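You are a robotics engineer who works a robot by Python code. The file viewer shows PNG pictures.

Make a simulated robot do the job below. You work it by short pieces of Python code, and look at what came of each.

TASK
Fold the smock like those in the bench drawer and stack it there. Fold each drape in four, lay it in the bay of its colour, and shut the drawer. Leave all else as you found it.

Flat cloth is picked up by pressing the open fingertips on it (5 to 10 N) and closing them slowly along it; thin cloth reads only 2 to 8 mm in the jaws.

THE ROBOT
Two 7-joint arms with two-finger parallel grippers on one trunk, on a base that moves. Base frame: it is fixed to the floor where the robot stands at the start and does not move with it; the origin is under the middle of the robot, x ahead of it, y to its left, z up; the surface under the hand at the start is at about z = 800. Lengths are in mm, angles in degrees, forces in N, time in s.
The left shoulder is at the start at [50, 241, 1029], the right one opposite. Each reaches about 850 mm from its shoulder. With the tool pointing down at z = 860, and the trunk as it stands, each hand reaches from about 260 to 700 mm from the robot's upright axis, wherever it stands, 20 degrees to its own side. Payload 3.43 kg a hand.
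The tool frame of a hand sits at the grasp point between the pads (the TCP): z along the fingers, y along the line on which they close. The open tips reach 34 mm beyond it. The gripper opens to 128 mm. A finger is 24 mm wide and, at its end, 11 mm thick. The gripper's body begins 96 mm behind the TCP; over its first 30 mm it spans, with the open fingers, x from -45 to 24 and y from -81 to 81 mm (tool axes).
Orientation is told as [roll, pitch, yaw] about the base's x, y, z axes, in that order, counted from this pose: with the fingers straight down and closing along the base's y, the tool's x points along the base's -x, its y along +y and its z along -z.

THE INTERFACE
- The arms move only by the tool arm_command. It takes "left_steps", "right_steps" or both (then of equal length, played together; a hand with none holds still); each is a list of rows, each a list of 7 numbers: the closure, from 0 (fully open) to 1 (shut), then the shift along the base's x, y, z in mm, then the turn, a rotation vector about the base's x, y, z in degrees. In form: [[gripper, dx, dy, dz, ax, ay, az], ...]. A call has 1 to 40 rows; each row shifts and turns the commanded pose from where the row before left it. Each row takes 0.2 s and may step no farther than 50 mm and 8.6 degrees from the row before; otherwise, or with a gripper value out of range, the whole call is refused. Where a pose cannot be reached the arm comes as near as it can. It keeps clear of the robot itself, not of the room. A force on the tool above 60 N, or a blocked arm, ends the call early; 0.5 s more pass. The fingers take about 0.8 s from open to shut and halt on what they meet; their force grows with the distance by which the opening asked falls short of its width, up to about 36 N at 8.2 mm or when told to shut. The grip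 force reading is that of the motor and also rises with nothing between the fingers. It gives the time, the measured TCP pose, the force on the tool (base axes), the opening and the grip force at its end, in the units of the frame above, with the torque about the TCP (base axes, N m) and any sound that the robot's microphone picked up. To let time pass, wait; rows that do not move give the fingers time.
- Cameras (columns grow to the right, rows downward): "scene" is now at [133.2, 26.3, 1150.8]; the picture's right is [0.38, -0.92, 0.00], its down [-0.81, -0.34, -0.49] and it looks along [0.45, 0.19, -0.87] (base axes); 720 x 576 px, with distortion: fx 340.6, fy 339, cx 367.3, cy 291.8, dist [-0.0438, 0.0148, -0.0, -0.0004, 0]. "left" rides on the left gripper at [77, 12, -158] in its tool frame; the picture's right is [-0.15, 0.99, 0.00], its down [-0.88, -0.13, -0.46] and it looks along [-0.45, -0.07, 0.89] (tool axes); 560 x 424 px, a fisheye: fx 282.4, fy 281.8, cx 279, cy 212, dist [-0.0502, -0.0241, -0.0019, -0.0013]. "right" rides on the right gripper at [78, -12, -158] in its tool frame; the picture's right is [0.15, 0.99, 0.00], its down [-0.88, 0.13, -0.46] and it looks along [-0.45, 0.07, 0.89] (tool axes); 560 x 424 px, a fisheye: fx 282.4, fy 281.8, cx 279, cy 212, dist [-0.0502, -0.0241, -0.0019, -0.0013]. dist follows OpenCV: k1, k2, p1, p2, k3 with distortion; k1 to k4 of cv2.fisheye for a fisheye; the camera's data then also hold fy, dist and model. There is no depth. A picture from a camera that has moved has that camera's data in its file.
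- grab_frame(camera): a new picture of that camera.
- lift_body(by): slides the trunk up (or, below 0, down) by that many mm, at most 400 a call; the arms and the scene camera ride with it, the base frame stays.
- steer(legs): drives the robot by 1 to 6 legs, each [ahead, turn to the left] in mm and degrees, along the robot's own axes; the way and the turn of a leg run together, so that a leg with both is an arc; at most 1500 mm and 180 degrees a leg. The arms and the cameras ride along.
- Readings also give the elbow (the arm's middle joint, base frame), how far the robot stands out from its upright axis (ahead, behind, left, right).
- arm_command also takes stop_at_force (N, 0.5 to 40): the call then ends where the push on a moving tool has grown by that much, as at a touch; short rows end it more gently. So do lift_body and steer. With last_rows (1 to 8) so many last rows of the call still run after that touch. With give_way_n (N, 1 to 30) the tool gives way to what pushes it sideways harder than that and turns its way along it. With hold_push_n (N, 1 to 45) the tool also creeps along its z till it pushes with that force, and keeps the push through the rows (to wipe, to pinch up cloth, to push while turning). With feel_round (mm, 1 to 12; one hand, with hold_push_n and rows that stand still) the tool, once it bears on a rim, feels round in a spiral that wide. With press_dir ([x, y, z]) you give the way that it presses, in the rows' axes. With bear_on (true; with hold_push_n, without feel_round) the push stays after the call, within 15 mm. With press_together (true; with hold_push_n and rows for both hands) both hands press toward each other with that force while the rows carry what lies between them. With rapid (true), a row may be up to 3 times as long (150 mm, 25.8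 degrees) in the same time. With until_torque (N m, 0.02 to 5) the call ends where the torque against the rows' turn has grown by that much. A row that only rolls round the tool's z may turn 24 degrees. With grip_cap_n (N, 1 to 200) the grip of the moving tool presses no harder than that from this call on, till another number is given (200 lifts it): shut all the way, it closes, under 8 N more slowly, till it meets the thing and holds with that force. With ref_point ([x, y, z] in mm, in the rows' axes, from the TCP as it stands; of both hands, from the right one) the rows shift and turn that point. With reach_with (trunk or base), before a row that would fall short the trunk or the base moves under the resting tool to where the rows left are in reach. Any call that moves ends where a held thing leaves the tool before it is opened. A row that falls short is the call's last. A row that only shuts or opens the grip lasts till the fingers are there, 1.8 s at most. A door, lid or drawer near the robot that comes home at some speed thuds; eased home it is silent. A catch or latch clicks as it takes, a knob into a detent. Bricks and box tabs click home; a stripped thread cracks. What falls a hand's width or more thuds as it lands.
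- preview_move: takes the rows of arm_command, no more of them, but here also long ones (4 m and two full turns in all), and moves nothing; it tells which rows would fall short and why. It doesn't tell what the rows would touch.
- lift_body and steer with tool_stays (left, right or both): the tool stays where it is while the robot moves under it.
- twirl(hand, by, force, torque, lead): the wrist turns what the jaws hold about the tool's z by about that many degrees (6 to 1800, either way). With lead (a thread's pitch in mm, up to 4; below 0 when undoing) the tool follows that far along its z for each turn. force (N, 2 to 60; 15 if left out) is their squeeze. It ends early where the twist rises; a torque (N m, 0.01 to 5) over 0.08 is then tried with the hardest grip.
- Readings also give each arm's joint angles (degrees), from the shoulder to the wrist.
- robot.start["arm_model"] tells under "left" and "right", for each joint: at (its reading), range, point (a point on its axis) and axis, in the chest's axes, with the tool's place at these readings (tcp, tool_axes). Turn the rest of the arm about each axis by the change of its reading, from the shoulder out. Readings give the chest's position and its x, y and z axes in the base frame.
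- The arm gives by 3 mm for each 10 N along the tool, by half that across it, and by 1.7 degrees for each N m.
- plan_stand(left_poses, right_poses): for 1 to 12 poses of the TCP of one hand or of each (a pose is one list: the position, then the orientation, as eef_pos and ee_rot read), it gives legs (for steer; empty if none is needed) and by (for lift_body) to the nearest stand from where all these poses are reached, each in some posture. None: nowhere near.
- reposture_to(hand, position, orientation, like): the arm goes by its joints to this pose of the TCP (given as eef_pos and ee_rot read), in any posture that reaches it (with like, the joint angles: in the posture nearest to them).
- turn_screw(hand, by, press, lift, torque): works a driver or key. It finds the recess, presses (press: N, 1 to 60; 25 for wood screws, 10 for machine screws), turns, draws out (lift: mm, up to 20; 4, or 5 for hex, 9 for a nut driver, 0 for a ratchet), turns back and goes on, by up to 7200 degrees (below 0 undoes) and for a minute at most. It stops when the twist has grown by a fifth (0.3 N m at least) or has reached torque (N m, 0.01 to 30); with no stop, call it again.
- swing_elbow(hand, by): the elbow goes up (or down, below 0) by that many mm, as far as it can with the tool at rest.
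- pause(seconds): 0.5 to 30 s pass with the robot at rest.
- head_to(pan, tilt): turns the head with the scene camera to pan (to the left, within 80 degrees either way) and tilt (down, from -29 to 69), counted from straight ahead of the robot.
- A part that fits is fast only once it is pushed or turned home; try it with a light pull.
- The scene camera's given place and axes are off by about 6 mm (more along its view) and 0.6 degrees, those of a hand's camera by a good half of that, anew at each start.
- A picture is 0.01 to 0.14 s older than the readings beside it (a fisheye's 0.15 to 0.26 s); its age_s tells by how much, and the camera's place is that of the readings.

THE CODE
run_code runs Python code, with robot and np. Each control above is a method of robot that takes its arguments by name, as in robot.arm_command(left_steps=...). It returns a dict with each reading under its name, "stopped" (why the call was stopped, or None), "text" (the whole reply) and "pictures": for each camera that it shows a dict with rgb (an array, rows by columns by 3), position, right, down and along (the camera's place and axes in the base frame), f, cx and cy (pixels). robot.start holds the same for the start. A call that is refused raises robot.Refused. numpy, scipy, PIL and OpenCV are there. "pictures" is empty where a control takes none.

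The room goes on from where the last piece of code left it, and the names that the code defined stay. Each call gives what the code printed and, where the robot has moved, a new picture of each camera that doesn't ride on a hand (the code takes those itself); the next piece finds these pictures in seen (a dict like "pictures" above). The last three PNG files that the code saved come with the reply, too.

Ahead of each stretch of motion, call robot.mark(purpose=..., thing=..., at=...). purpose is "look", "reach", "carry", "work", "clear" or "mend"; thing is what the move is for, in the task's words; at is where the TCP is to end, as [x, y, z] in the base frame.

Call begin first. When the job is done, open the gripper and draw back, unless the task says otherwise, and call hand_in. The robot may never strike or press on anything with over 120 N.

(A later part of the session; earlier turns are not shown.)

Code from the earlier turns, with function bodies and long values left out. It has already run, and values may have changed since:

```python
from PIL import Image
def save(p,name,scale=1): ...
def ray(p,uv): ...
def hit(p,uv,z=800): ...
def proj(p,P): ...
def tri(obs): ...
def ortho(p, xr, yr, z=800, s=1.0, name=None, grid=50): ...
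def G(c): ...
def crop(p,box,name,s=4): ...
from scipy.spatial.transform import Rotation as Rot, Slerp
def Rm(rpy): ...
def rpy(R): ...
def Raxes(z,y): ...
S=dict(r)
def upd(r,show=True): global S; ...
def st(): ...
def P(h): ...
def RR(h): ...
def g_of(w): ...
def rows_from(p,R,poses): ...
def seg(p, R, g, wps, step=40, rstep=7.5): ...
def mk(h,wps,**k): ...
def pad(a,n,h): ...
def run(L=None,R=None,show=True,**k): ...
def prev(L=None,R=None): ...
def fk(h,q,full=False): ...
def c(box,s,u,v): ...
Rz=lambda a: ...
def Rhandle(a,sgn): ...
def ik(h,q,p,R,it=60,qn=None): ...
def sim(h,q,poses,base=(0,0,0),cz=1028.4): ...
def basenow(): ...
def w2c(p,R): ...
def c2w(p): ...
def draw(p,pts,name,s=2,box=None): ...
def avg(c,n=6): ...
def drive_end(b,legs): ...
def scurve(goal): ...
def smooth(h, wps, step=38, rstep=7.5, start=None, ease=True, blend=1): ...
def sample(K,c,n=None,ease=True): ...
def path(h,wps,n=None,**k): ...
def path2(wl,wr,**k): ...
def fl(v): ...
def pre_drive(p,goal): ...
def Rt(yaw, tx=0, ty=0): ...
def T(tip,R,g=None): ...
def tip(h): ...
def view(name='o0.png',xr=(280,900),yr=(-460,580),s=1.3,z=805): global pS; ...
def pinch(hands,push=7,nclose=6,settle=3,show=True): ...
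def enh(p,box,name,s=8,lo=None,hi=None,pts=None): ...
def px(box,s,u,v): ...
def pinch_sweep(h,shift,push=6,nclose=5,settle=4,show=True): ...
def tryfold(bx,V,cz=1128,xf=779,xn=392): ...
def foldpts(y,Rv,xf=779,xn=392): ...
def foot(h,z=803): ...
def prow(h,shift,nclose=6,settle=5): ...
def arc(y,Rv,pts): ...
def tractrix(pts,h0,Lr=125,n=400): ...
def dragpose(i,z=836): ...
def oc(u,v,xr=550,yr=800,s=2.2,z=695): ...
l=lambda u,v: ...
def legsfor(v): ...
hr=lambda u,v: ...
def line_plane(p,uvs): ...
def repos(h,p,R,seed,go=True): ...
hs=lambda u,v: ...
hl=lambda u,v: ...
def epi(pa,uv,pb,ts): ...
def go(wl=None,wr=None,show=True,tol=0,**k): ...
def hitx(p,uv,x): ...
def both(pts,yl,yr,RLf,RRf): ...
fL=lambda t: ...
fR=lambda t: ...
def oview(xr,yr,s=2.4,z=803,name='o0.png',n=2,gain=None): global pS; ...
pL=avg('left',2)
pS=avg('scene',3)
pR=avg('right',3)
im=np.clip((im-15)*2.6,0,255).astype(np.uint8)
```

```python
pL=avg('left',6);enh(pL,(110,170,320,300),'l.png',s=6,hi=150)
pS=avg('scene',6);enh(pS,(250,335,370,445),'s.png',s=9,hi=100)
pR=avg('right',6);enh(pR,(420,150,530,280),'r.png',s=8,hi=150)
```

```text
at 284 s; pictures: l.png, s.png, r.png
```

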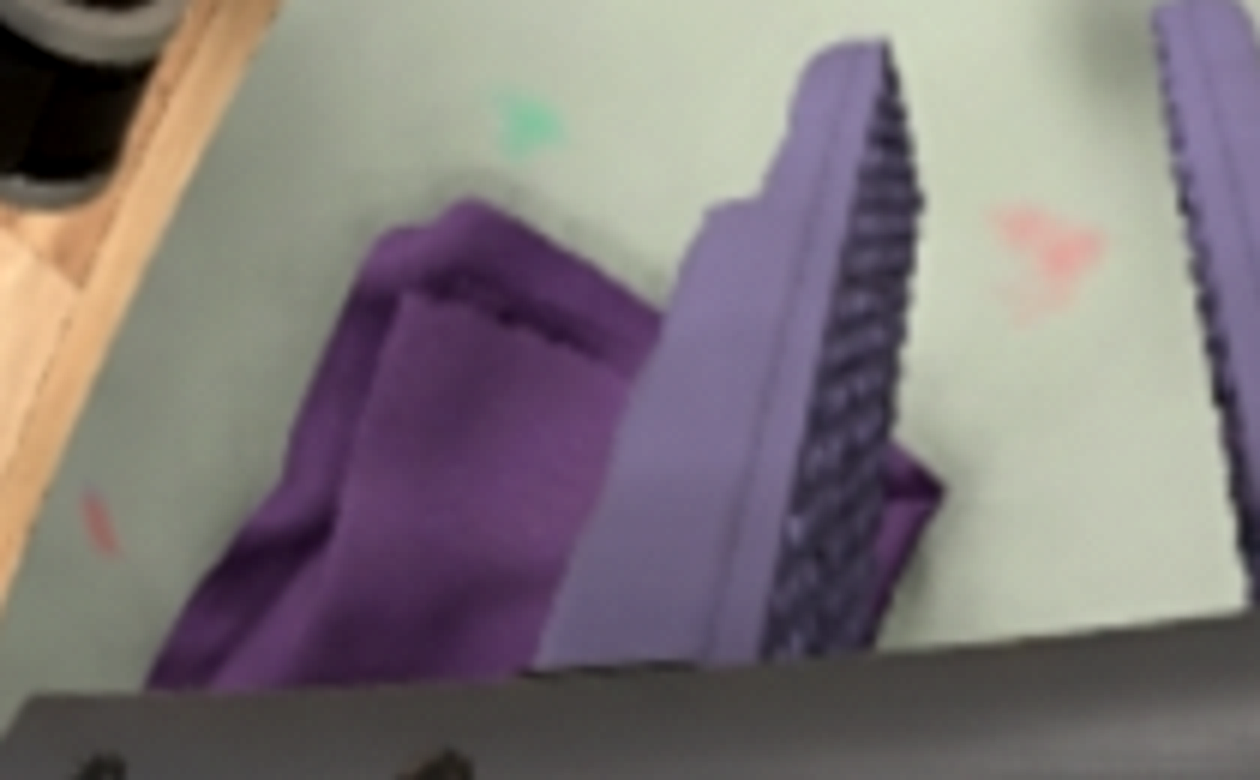

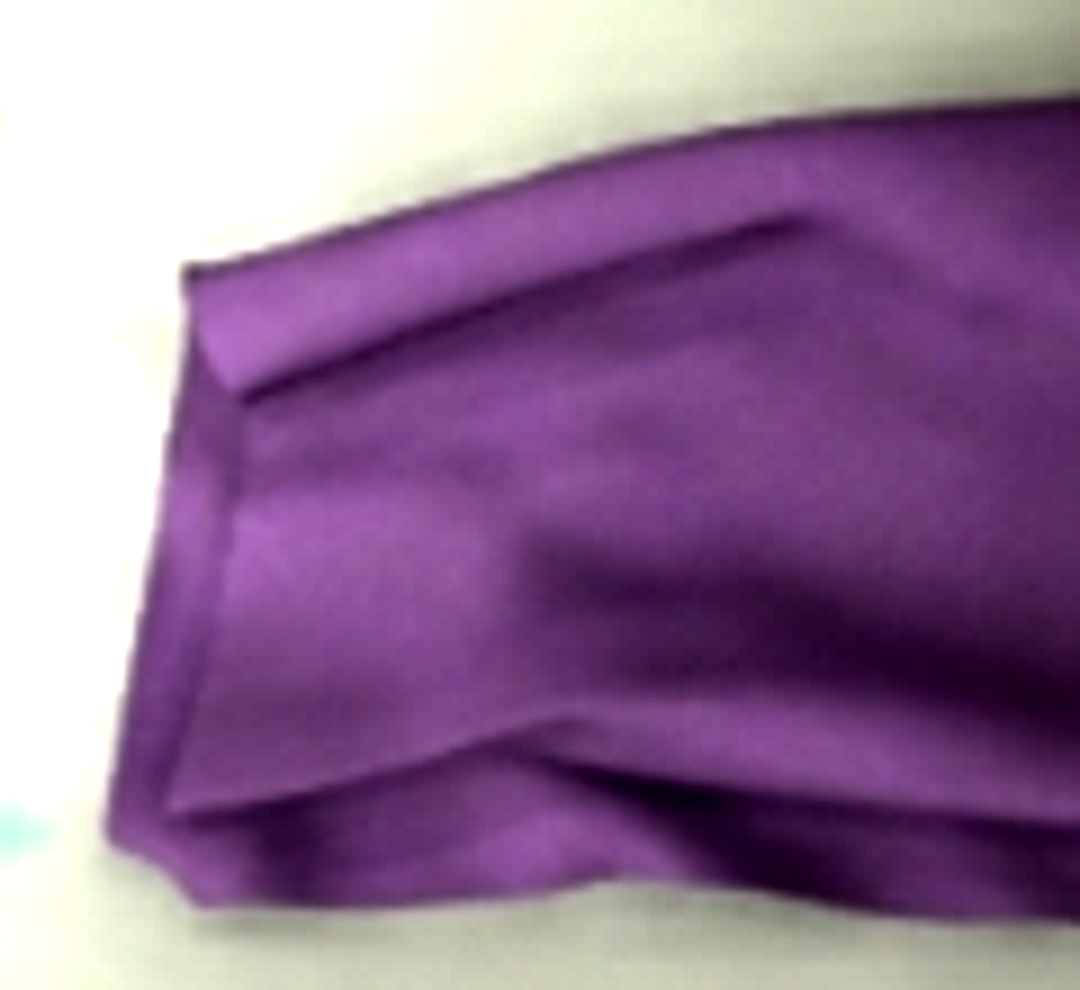

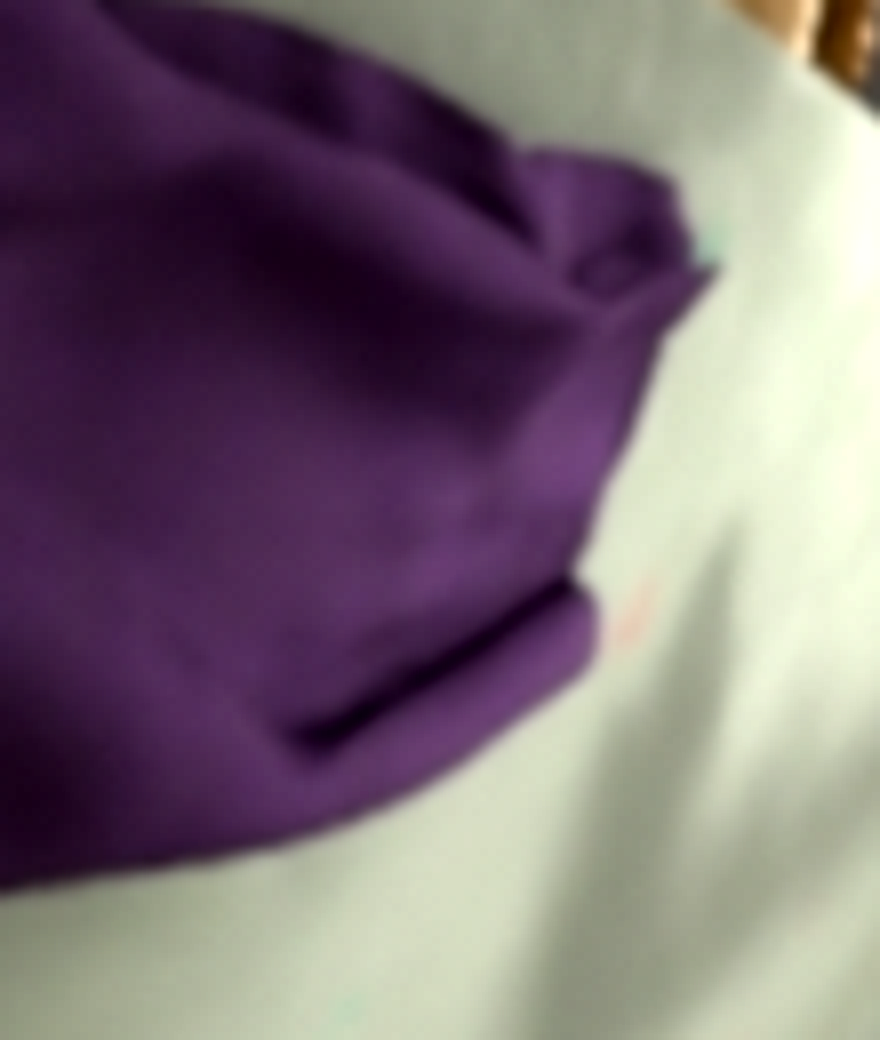

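```python
print(tri([(pS,(250+240/9,335+398/9)),(pR,(420+585/8,150+590/8))]))
print(tri([(pS,(250+815/9,335+215/9)),(pR,(420+300/8,150+742/8))]))
print(tri([(pS,(250+188/9,335+265/9)),(pL,(110+943/6,170+488/6))]))
print('F right',hit(pS,(240+925/4,280+266/4),806))
for yaw in (-90,-135,-180):
    R=Rt(yaw)
    w=[T([440,-90,850],R,g_of(14)),T([446,-125,812],R,g_of(14)),T([498,-122,806],R,g_of(14)),T([500,-180,850],R,g_of(28)),T([478,-380,850],R,g_of(28)),T([474,-412,803],R,g_of(28)),T([470,-400,900],Rt(yaw,0,-10),1)]
    print(yaw,end=' ');prev(L=path('left',w,step=30))
```

```text
(array([ 425.1, -111.3,  820.1]), [3.6, 3.6])
(array([ 455. , -212.5,  826.8]), [1.3, 1.3])
(array([461.7, -91.1, 798. ]), [2.2, 2.2])
F right [[ 487.41317698 -438.59026768  806.        ]]
-90 26 rows: left hand would fall short: row 22 (row 22: the arm would meet the robot's body; short by 5.0 mm and 0.0 degrees; another posture of the arm reaches the last pose; with reach_with the robot looks for a place from which the rows are in reach)
-135 32 rows: left hand would fall short: row 28 (row 28: the arm would meet the robot's body; short by 9.0 mm and 1.0 degrees; another posture of the arm reaches the last pose; with reach_with the robot looks for a place from which the rows are in reach)
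-180 38 rows: left hand would fall short: row 34 (row 34: the arm would meet the robot's body; short by 10.0 mm and 1.0 degrees; another posture of the arm reaches the last pose; with reach_with the robot looks for a place from which the rows are in reach)
at 284 s; pictures: scene
```

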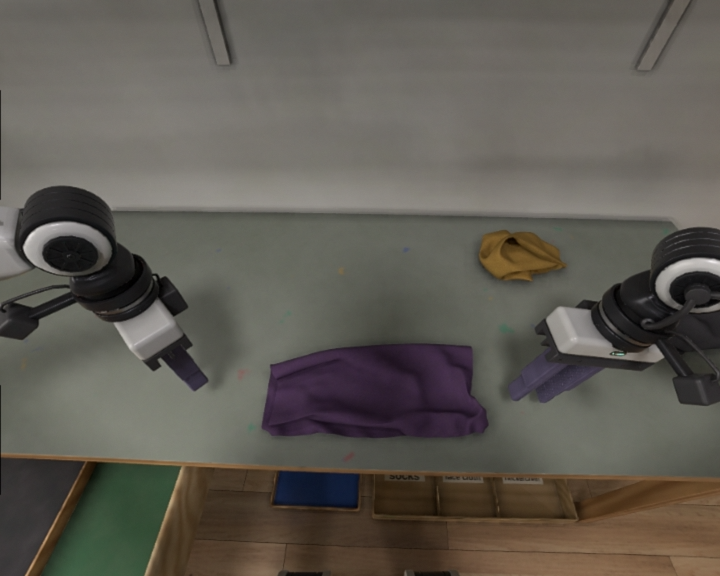

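```python
RL=Rt(-90)
RRc=Rt(0,0,42)
wl=[T([425,-80,858],Rt(-75),g_of(8)),T([436,-124,835],RL,1),T([440,-127,811],RL,1)]
wr=[T([378,-490,835],RRc,g_of(45))]
robot.mark(purpose='reach',thing='purple drape',at=[440,-127,845])
ok=go(wl,wr,step=28)
if ok:
    robot.mark(purpose='work',thing='purple drape',at=[496,-124,841])
    go([T([447,-127,807.5],RL,1),T([480,-125,806.5],RL,1),T([498,-124,806.5],RL,1),T([503,-135,835],RL,1),T([500,-180,870],Rt(-90,0,-6),g_of(15))],None,step=14)
pS=avg('scene',3);enh(pS,(240,280,560,460),'s.png',s=4,hi=140)
pR=avg('right',4);enh(pR,(180,60,520,330),'r.png',s=4)
pL=avg('left',3);enh(pL,(100,40,460,330),'l.png',s=3)
```

```text
t 286.7 stopped None base [33.2, -249.6, -0.4] chest [28.6, -253.7, 1186.5]
  left [440.3, -126.8, 845.2] [-0.2, -0.3, -89.8] F [-0.5, 0.6, -0.2] w 0.2 g 25.2 q [85.1, 35.0, -104.0, 107.5, 81.1, -75.1, -15.4] elb [344.5, 144.4, 1159.1]
  right [377.6, -511.1, 862.9] [41.7, -0.1, 0.3] F [0.3, 0.2, 0.0] w 44.3 g 0.1 q [70.5, 81.5, -97.2, 111.4, -57.2, 51.5, -172.7] elb [135.1, -798.8, 1164.0]
  > left joints allow a turn about the tool's z of: [150.0, -190.0]
  > right joints allow a turn about the tool's z of: [350.0, 0.0]
  > stops so far: 1
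t 290.1 stopped None base [33.2, -249.6, -0.4] chest [28.7, -253.7, 1186.7]
  left [500.3, -175.5, 903.8] [0.2, -6.1, -90.2] F [0.0, -0.1, -0.5] w 18.2 g 0.1 q [88.4, 28.2, -96.5, 94.5, 90.3, -77.2, -23.8] elb [361.9, 114.6, 1175.8]
  right [377.7, -510.9, 863.0] [41.7, -0.1, 0.3] F [-0.3, -0.2, 0.1] w 44.3 g 0.0 q [70.5, 81.5, -97.2, 111.4, -57.3, 51.5, -172.6] elb [137.1, -798.2, 1160.7]
  > left joints allow a turn about the tool's z of: [140.0, -190.0]
  > stops so far: 1
at 290 s; pictures: scene, s.png, r.png, l.png
```

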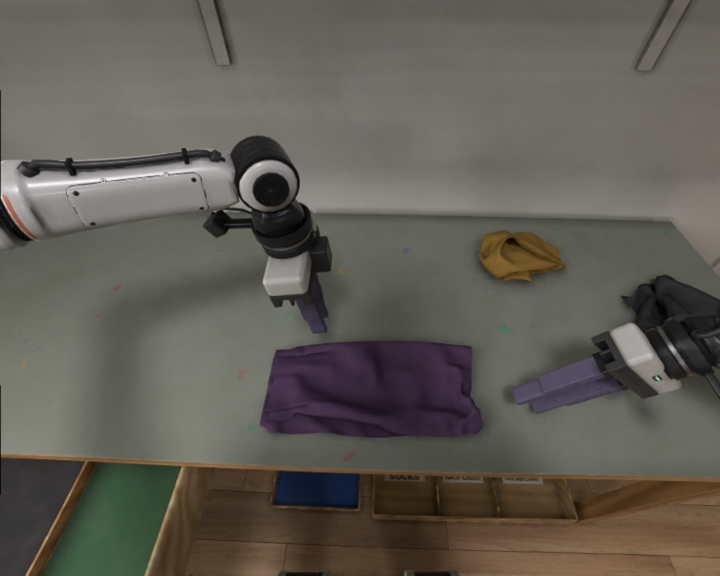

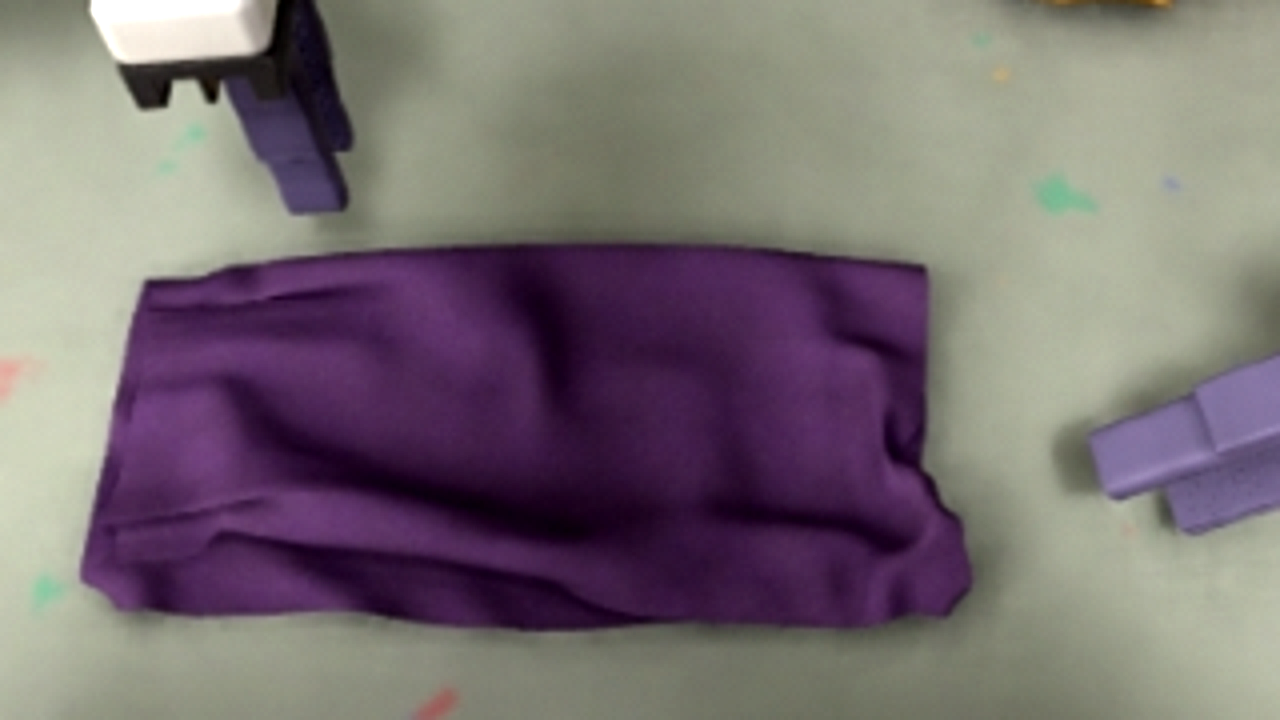

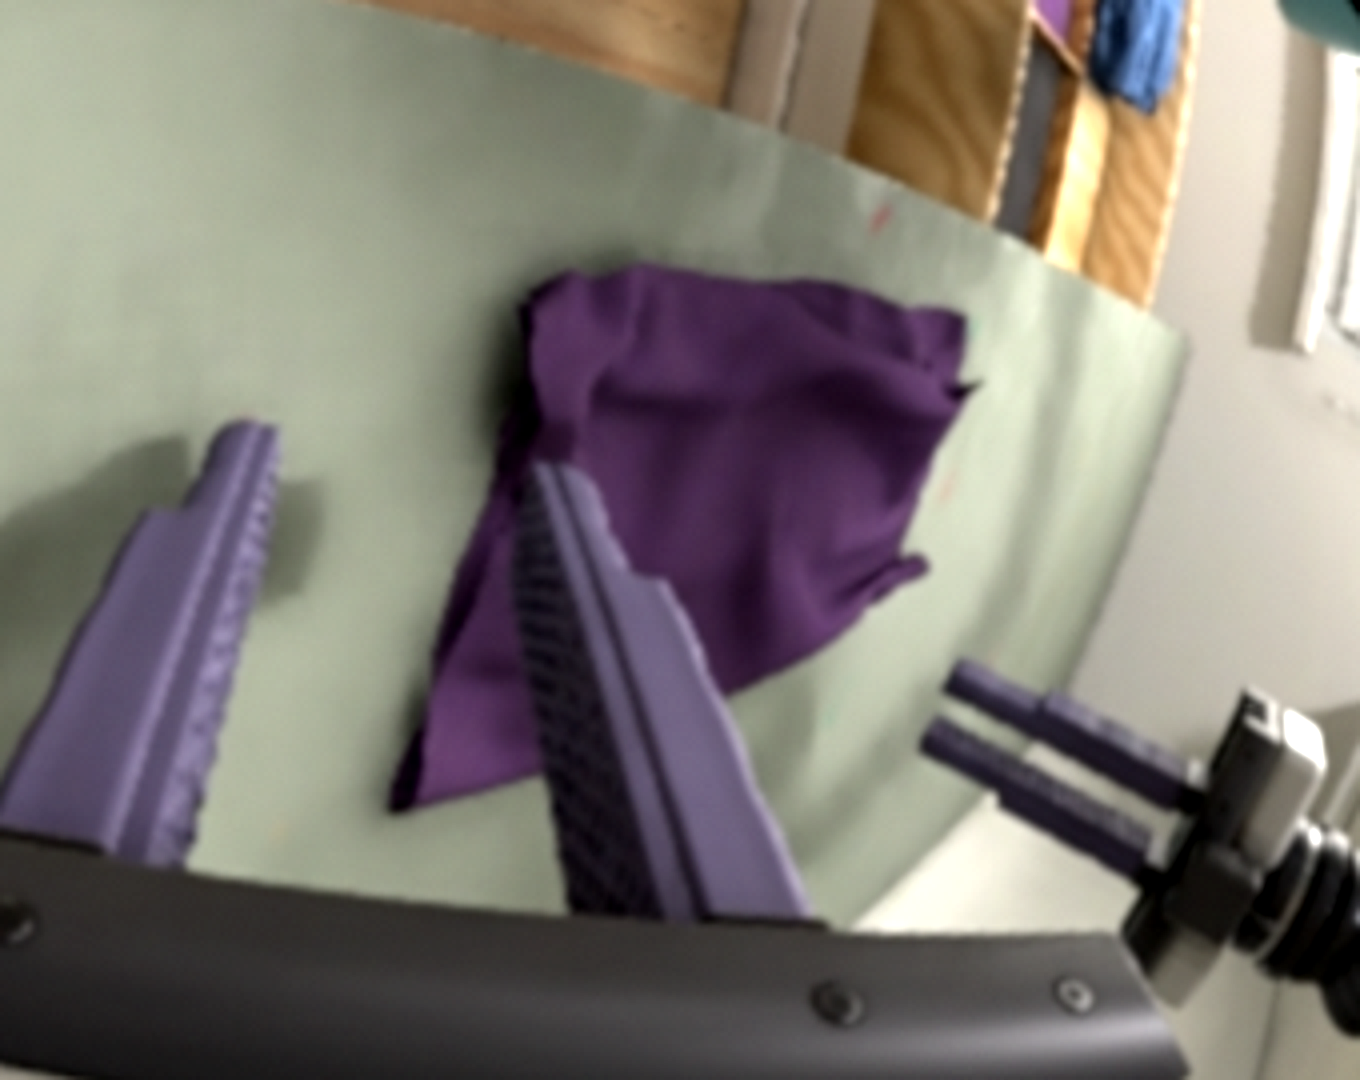

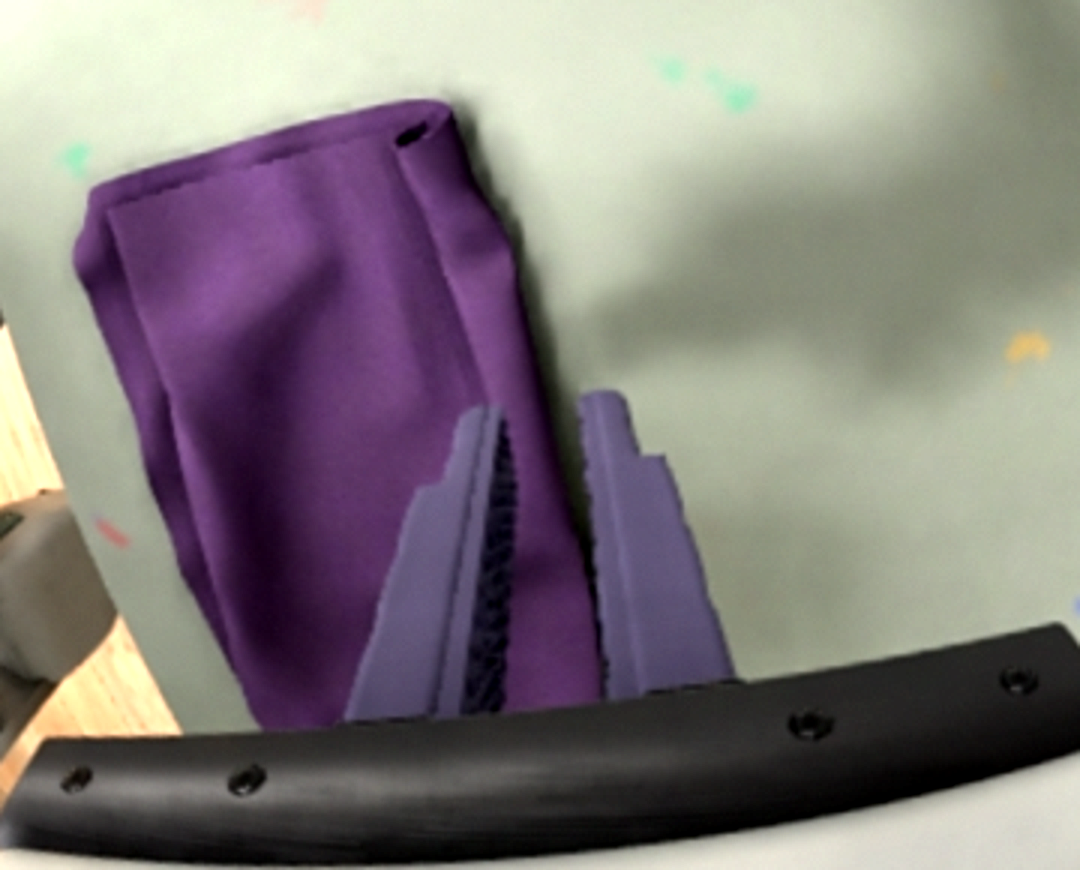

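```python
RF=Rt(-90,0,-16)
wl=[T([486,-300,872],Rt(-90,0,-12),g_of(32)),T([477,-405,848],RF,g_of(32)),T([477,-420,826],RF,g_of(32))]
prev(L=path('left',wl+[T([477,-422,804],RF,g_of(32)),T([465,-410,910],RF,1)],step=32))
robot.mark(purpose='reach',thing='purple drape',at=[477,-411,859])
ok=go(wl,None,step=32)
pL=avg('left',3);enh(pL,(150,90,430,300),'l.png',s=4,pts=foot('left',805))
pR=avg('right',3);enh(pR,(180,60,520,330),'r.png',s=3)
```

```text
14 rows: every row is in reach
t 292.7 stopped None base [33.2, -249.6, -0.4] chest [28.8, -253.7, 1186.3]
  left [476.7, -412.1, 854.9] [-0.1, -15.7, -89.8] F [-0.4, -0.5, -0.5] w 31.4 g 0.0 q [79.5, -6.2, -95.7, 67.1, 86.7, -66.7, -16.4] elb [381.7, -68.1, 1129.7]
  right [377.8, -510.9, 863.0] [41.7, -0.1, 0.3] F [0.9, 0.1, 0.7] w 44.3 g 0.0 q [70.6, 81.5, -97.2, 111.4, -57.3, 51.5, -172.5] elb [137.2, -799.2, 1161.8]
  > left joints allow a turn about the tool's z of: [150.0, -190.0]
  > stops so far: 1
at 293 s; pictures: scene, l.png, r.png
```

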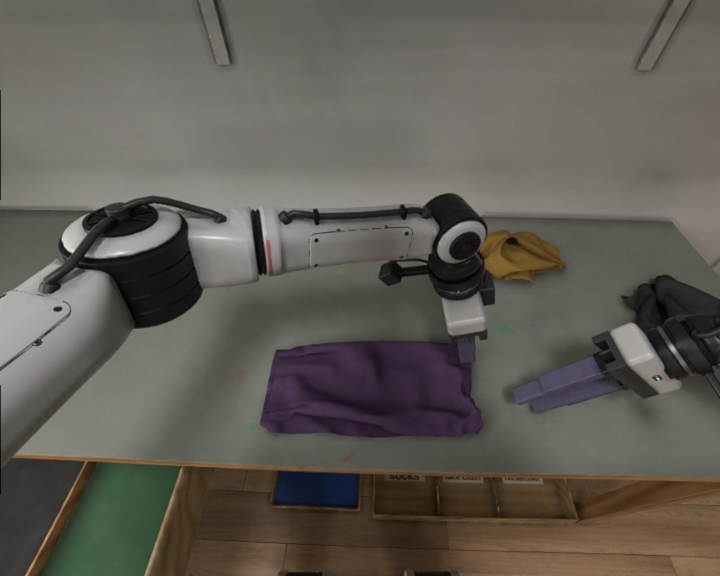

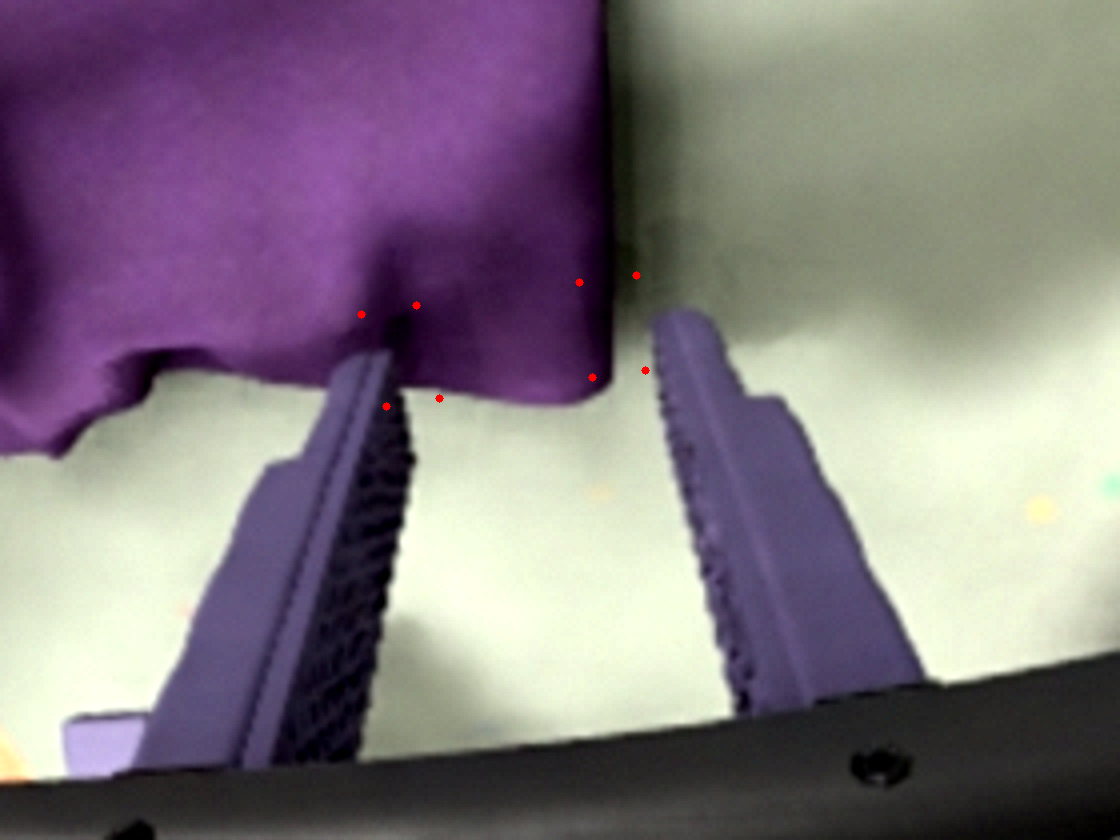

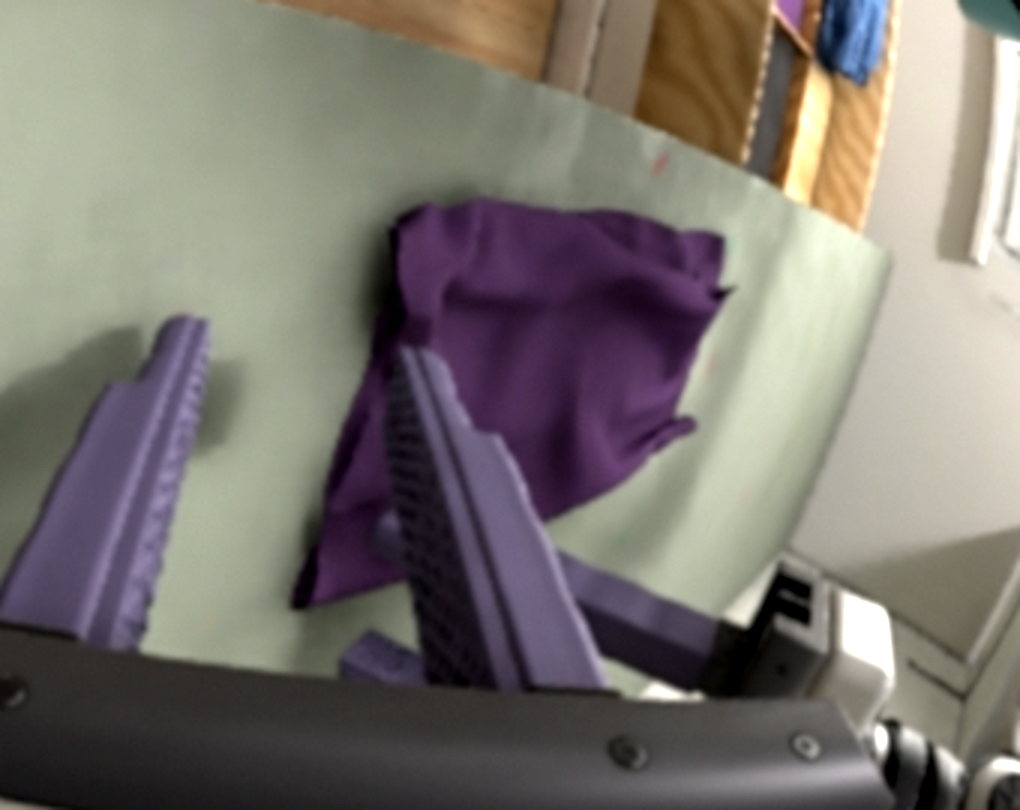

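```python
robot.mark(purpose='reach',thing='purple drape',at=[483,-409,840])
go([T([483,-417,808],RF,g_of(32))],None,step=10,show=False)
r=pinch_sweep('left',[-9,0,0],push=5,nclose=6,settle=3)
print(tip('left'))
if S['left_width']>1.2:
    robot.mark(purpose='work',thing='purple drape',at=[462,-398,938])
    go([T([470,-414,850],RF,1),T([460,-408,905],RF,1)],None,step=18)
pL=avg('left',3);enh(pL,(60,40,430,330),'l.png',s=3)
pR=avg('right',3);enh(pR,(180,60,520,330),'r.png',s=3)
pS=avg('scene',3);enh(pS,(240,280,560,460),'s.png',s=4,hi=140)
```

```text
t 296.1 stopped None base [33.2, -249.6, -0.4] chest [28.6, -253.6, 1186.3]
  left [475.3, -409.6, 837.3] [0.6, -16.0, -90.0] F [1.4, 0.1, 3.9] w 8.9 g 34.3 q [77.5, -5.5, -96.8, 68.0, 84.3, -64.8, -15.8] elb [380.1, -63.6, 1118.8]
  right [377.6, -510.8, 863.0] [41.6, -0.1, 0.3] F [-0.7, -0.5, -0.8] w 44.3 g 0.1 q [70.5, 81.5, -97.2, 111.4, -57.3, 51.5, -172.5] elb [137.2, -799.2, 1161.8]
  > left joints allow a turn about the tool's z of: [150.0, -190.0]
  > stops so far: 1
[ 475.65604066 -418.97115624  804.61889436]
t 298.1 stopped None base [33.2, -249.6, -0.4] chest [28.9, -252.6, 1184.1]
  left [459.6, -398.0, 936.4] [-0.6, -15.9, -90.5] F [-0.2, 0.0, -0.5] w 9.0 g 34.3 q [87.5, -1.2, -90.6, 78.4, 91.1, -73.4, -11.0] elb [390.5, -40.5, 1169.6]
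  right [377.7, -510.9, 863.2] [41.6, -0.1, 0.3] F [-0.8, -0.5, 0.4] w 44.3 g 0.1 q [70.9, 81.8, -97.0, 111.7, -57.3, 51.9, -172.1] elb [136.0, -802.3, 1160.6]
  > left joints allow a turn about the tool's z of: [160.0, -180.0]
  > stops so far: 1
at 298 s; pictures: scene, l.png, r.png, s.png
```

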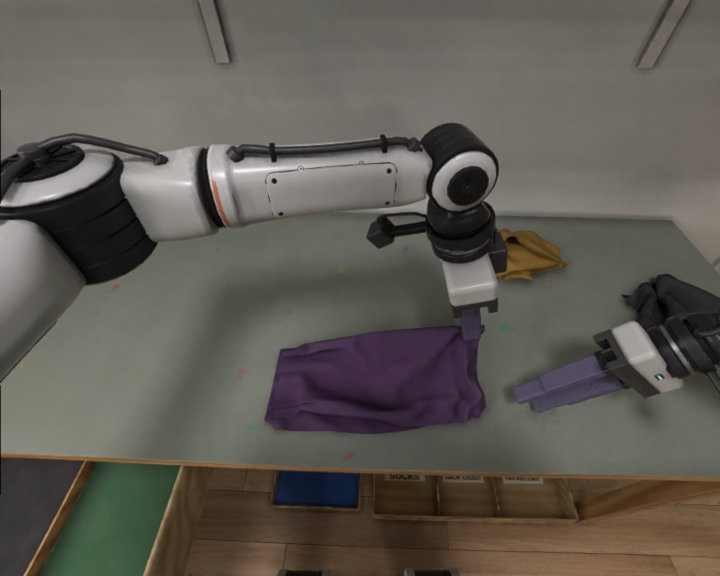

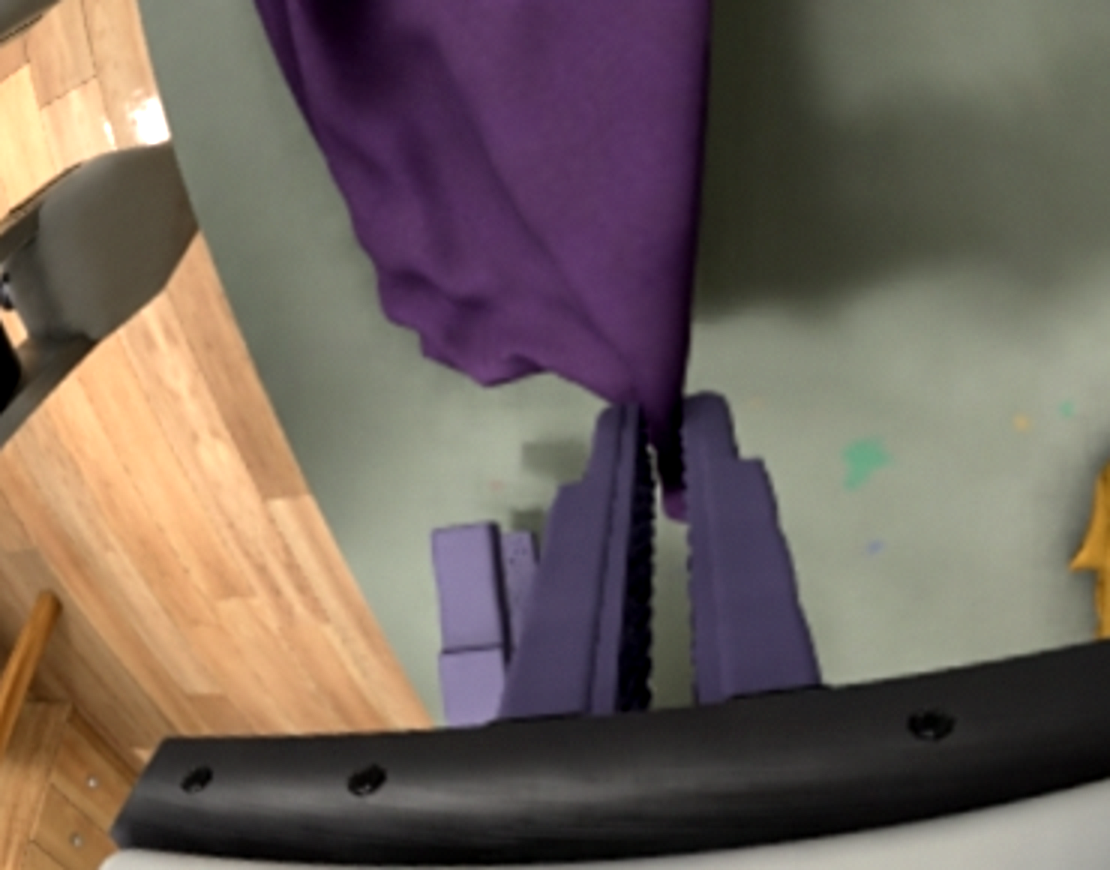

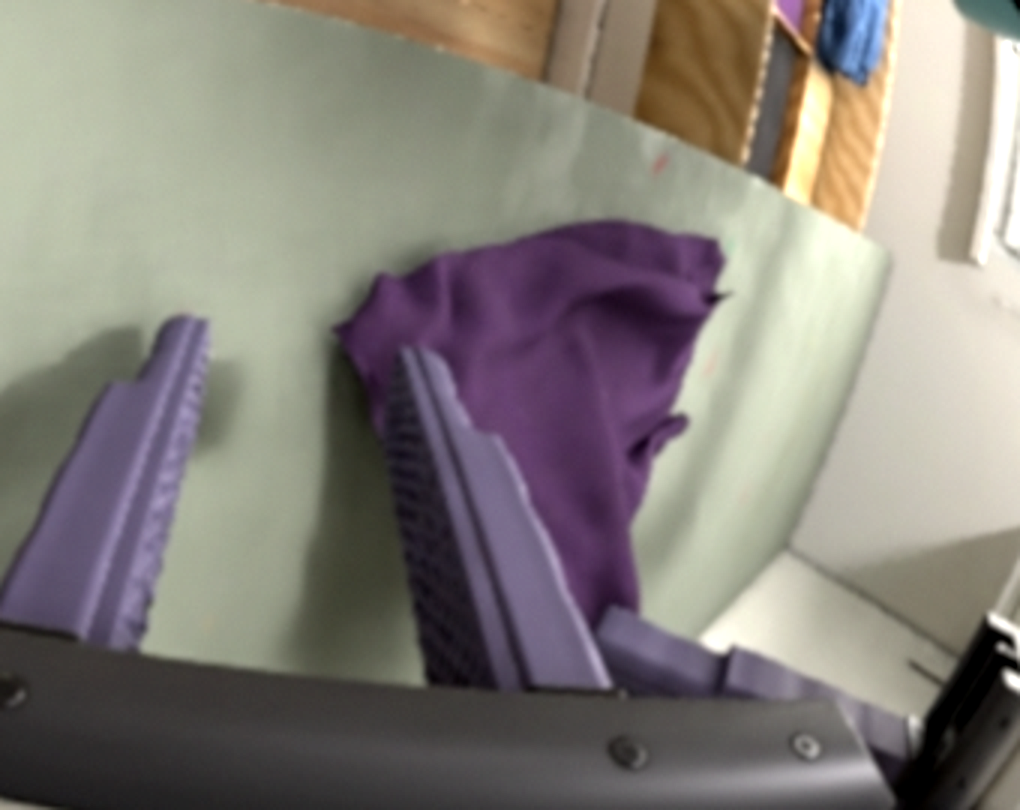

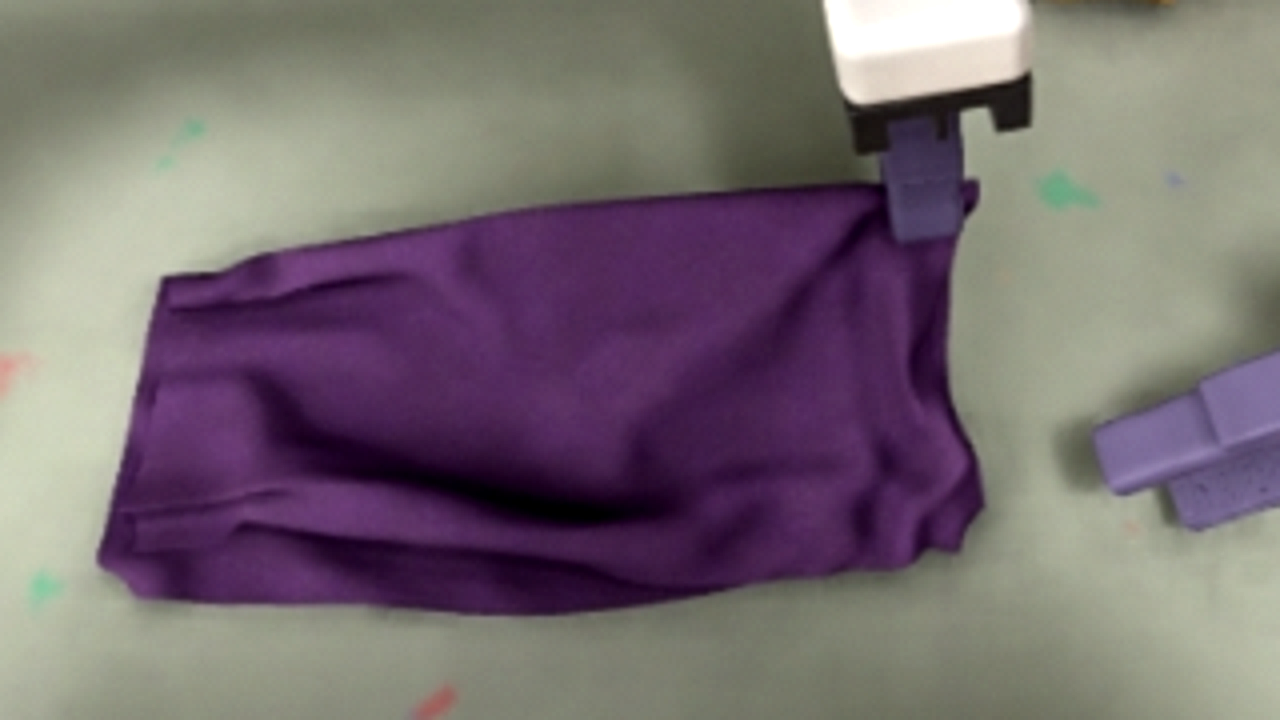

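```python
print(tri([(pS,(480,417.5)),(pR,(307.7,151.7)),(pL,(200.7,158.3))]))
print(tri([(pS,(240+985/4,280+508/4)),(pR,(180+335/3,60+328/3)),(pL,(60+487/3,40+387/3))]))
print(tri([(pS,(240+905/4,280+570/4)),(pR,(180+445/3,60+253/3)),(pL,(60+383/3,40+312/3))]))
# edge by intersecting left and scene rays
def edge3(pa,ua,pb,curve):
    c=np.array(curve,float);t=np.linspace(0,len(c)-1,200);cc=np.stack([np.interp(t,range(len(c)),c[:,i]) for i in (0,1)],1)
    best=min((tri([(pa,ua),(pb,tuple(q))]) for q in cc),key=lambda r:sum(r[1]));return best
cl=[(60+u/3,40+v/3) for u,v in [(487,387),(520,378),(545,372),(580,383),(615,405)]]
for u,v in [(978,470),(962,430),(948,390),(946,330),(950,270)]:
    print(edge3(pS,(240+u/4,280+v/4),pL,cl))
pR=avg('right',6);enh(pR,(270,120,370,230),'r.png',s=9,hi=130)
pL=avg('left',6);enh(pL,(160,100,290,200),'l.png',s=9,hi=130)
pS=avg('scene',6);enh(pS,(430,330,510,430),'s.png',s=10,hi=100)
```

```text
(array([ 365.3, -426.8,  802.4]), [3.0, 3.1, 4.6])
(array([ 383.7, -443.3,  800.9]), [4.5, 4.1, 7.8])
(array([ 357.2, -403.2,  806.6]), [3.5, 3.6, 5.4])
(array([ 392.2, -440.7,  808.8]), [1.8, 1.8])
(array([ 399. , -429.1,  829.7]), [0.3, 0.3])
(array([ 413.1, -425.1,  834.5]), [0.0, 0.0])
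(array([ 434.4, -426.6,  843.3]), [0.0, 0.0])
(array([ 446.3, -422.8,  866. ]), [2.6, 2.6])
at 298 s; pictures: r.png, l.png, s.png
```

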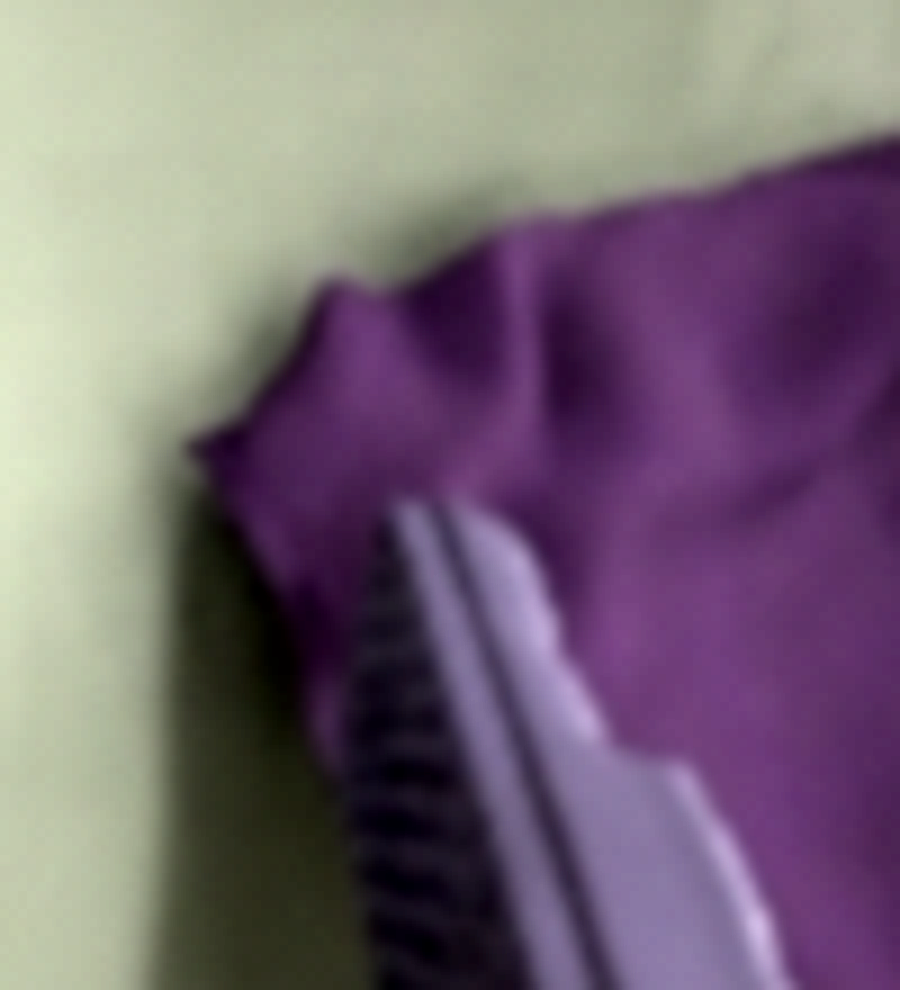

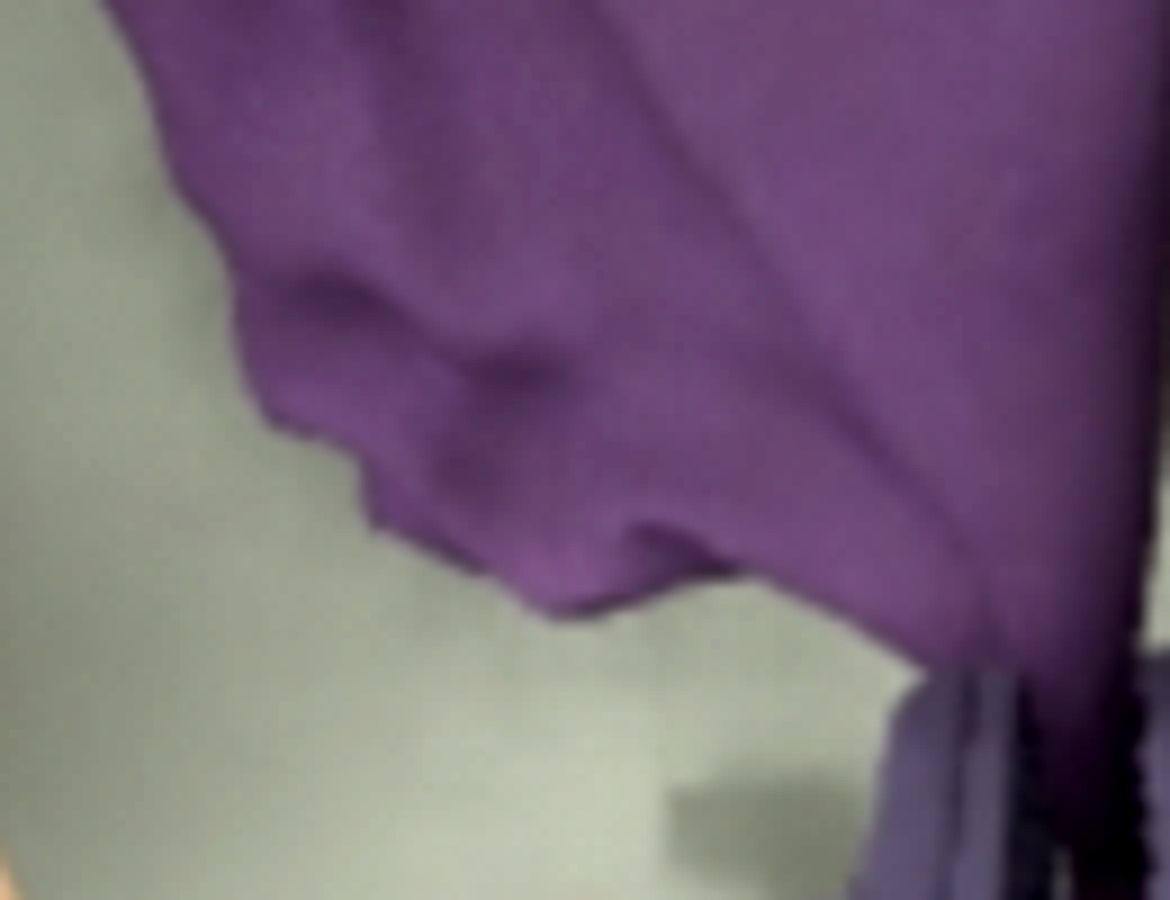

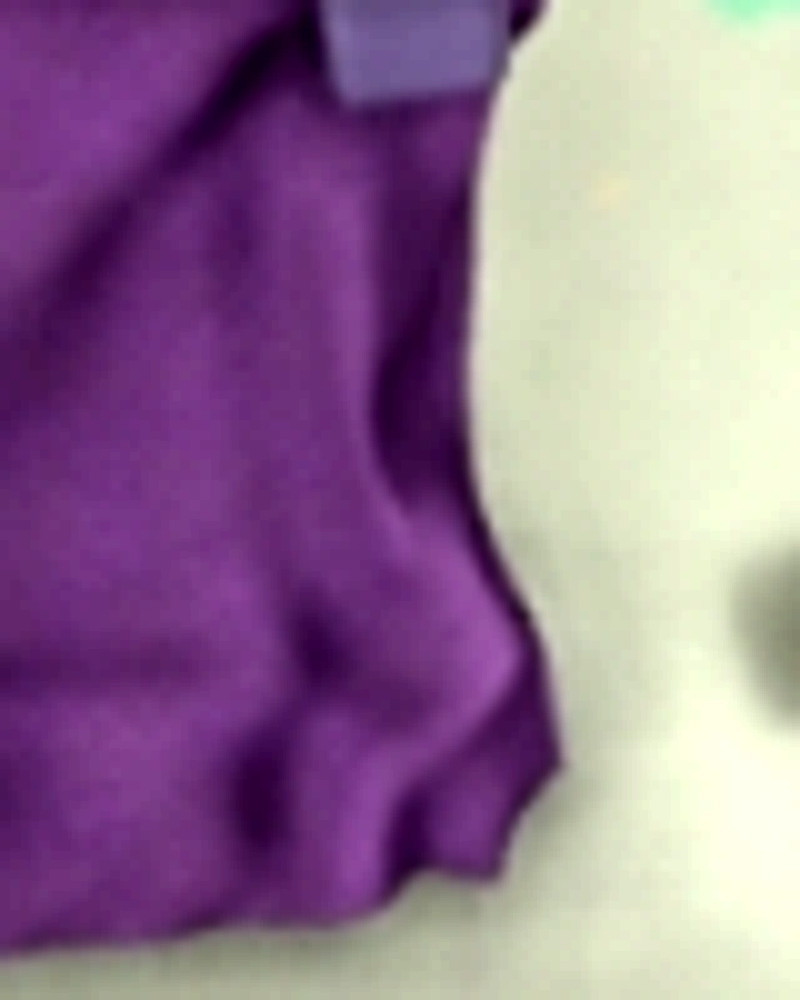

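```python
def Ry(a): return Rot.from_rotvec([0,a,0],degrees=True).as_matrix()
for sl,b in [(45,45),(50,45),(50,55),(40,40)]:
    Rc=Ry(-sl)@Rt(0,0,b)
    print(sl,b,Rc[:,2].round(2),end=' ')
    prev(L=path('left',[T([460,-400,928],RF,1)],n=10)+[[1,0,0,0,0,0,0]]*3,R=path('right',[T([425,-465,842],Rc,g_of(50)),T([425,-398,840],Rc,g_of(50))],n=13))
```

```text
45 45 [ 0.5   0.71 -0.5 ] 13 rows: right hand would fall short: row 5, 6, 7, 8, 9 (row 5: joint 7 at its end (1 is at the shoulder); short by 4.0 mm and 5.0 degrees; another posture of the arm reaches the last pose; with reach_with the robot looks for a place from which the rows are in reach)
50 45 [ 0.54  0.71 -0.45] 13 rows: right hand would fall short: row 5, 6, 7, 8, 9 (row 5: joint 7 at its end (1 is at the shoulder); short by 4.0 mm and 5.0 degrees; another posture of the arm reaches the last pose; with reach_with the robot looks for a place from which the rows are in reach)
50 55 [ 0.44  0.82 -0.37] 13 rows: right hand would fall short: row 4, 5, 6, 7, 8, 9, 10 (row 4: joint 7 at its end (1 is at the shoulder); short by 4.0 mm and 6.0 degrees; another posture of the arm reaches the last pose; with reach_with the robot looks for a place from which the rows are in reach)
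40 40 [ 0.49  0.64 -0.59] 13 rows: right hand would fall short: row 6, 7, 8, 9 (row 6: joint 7 at its end (1 is at the shoulder); short by 4.0 mm and 3.0 degrees; another posture of the arm reaches the last pose; with reach_with the robot looks for a place from which the rows are in reach)
at 298 s; pictures: scene
```

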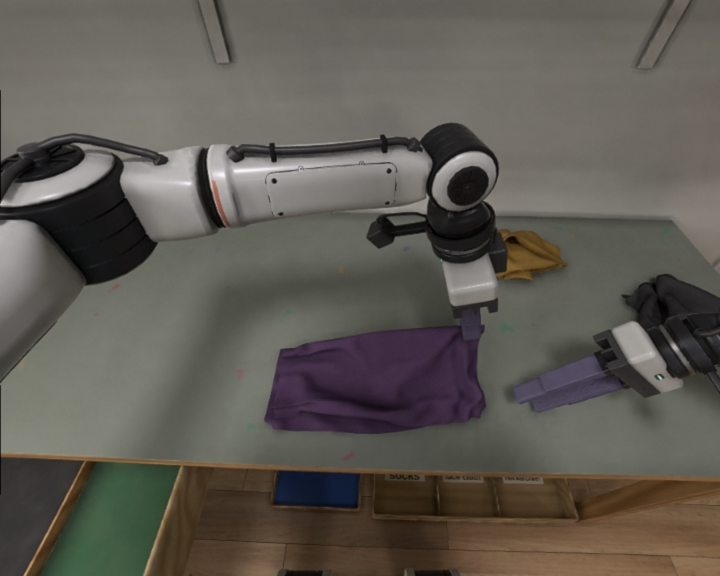

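```python
for sl,b,yw in [(45,45,-10),(45,45,-18),(40,40,-12),(35,38,-15)]:
    Rc=Ry(-sl)@Rt(yw,0,b)
    print(sl,b,yw,Rc[:,2].round(2),Rc[:,1].round(2),Rc[:,0].round(2),end=' ')
    prev(L=path('left',[T([460,-400,928],RF,1)],n=10)+[[1,0,0,0,0,0,0]]*3,R=path('right',[T([425,-460,842],Rc,g_of(50)),T([425,-398,840],Rc,g_of(50))],n=13))
```

```text
45 45 -10 [ 0.5   0.71 -0.5 ] [-0.37  0.7   0.62] [-0.78  0.12 -0.61] 13 rows: right hand would fall short: row 6, 9 (row 6: joint 7 at its end (1 is at the shoulder); short by 3.0 mm and 3.0 degrees; another posture of the arm reaches the last pose; with reach_with the robot looks for a place from which the rows are in reach)
45 45 -18 [ 0.5   0.71 -0.5 ] [-0.26  0.67  0.69] [-0.83  0.22 -0.52] 13 rows: right hand would fall short: row 7, 8, 9 (row 7: joint 7 at its end (1 is at the shoulder); short by 6.0 mm and 5.0 degrees; another posture of the arm reaches the last pose; with reach_with the robot looks for a place from which the rows are in reach)
40 40 -12 [ 0.49  0.64 -0.59] [-0.24  0.75  0.62] [-0.84  0.16 -0.53] 13 rows: every row is in reach
35 38 -15 [ 0.45  0.62 -0.65] [-0.13  0.76  0.64] [-0.88  0.2  -0.42] 13 rows: every row is in reach
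at 298 s; pictures: scene
```

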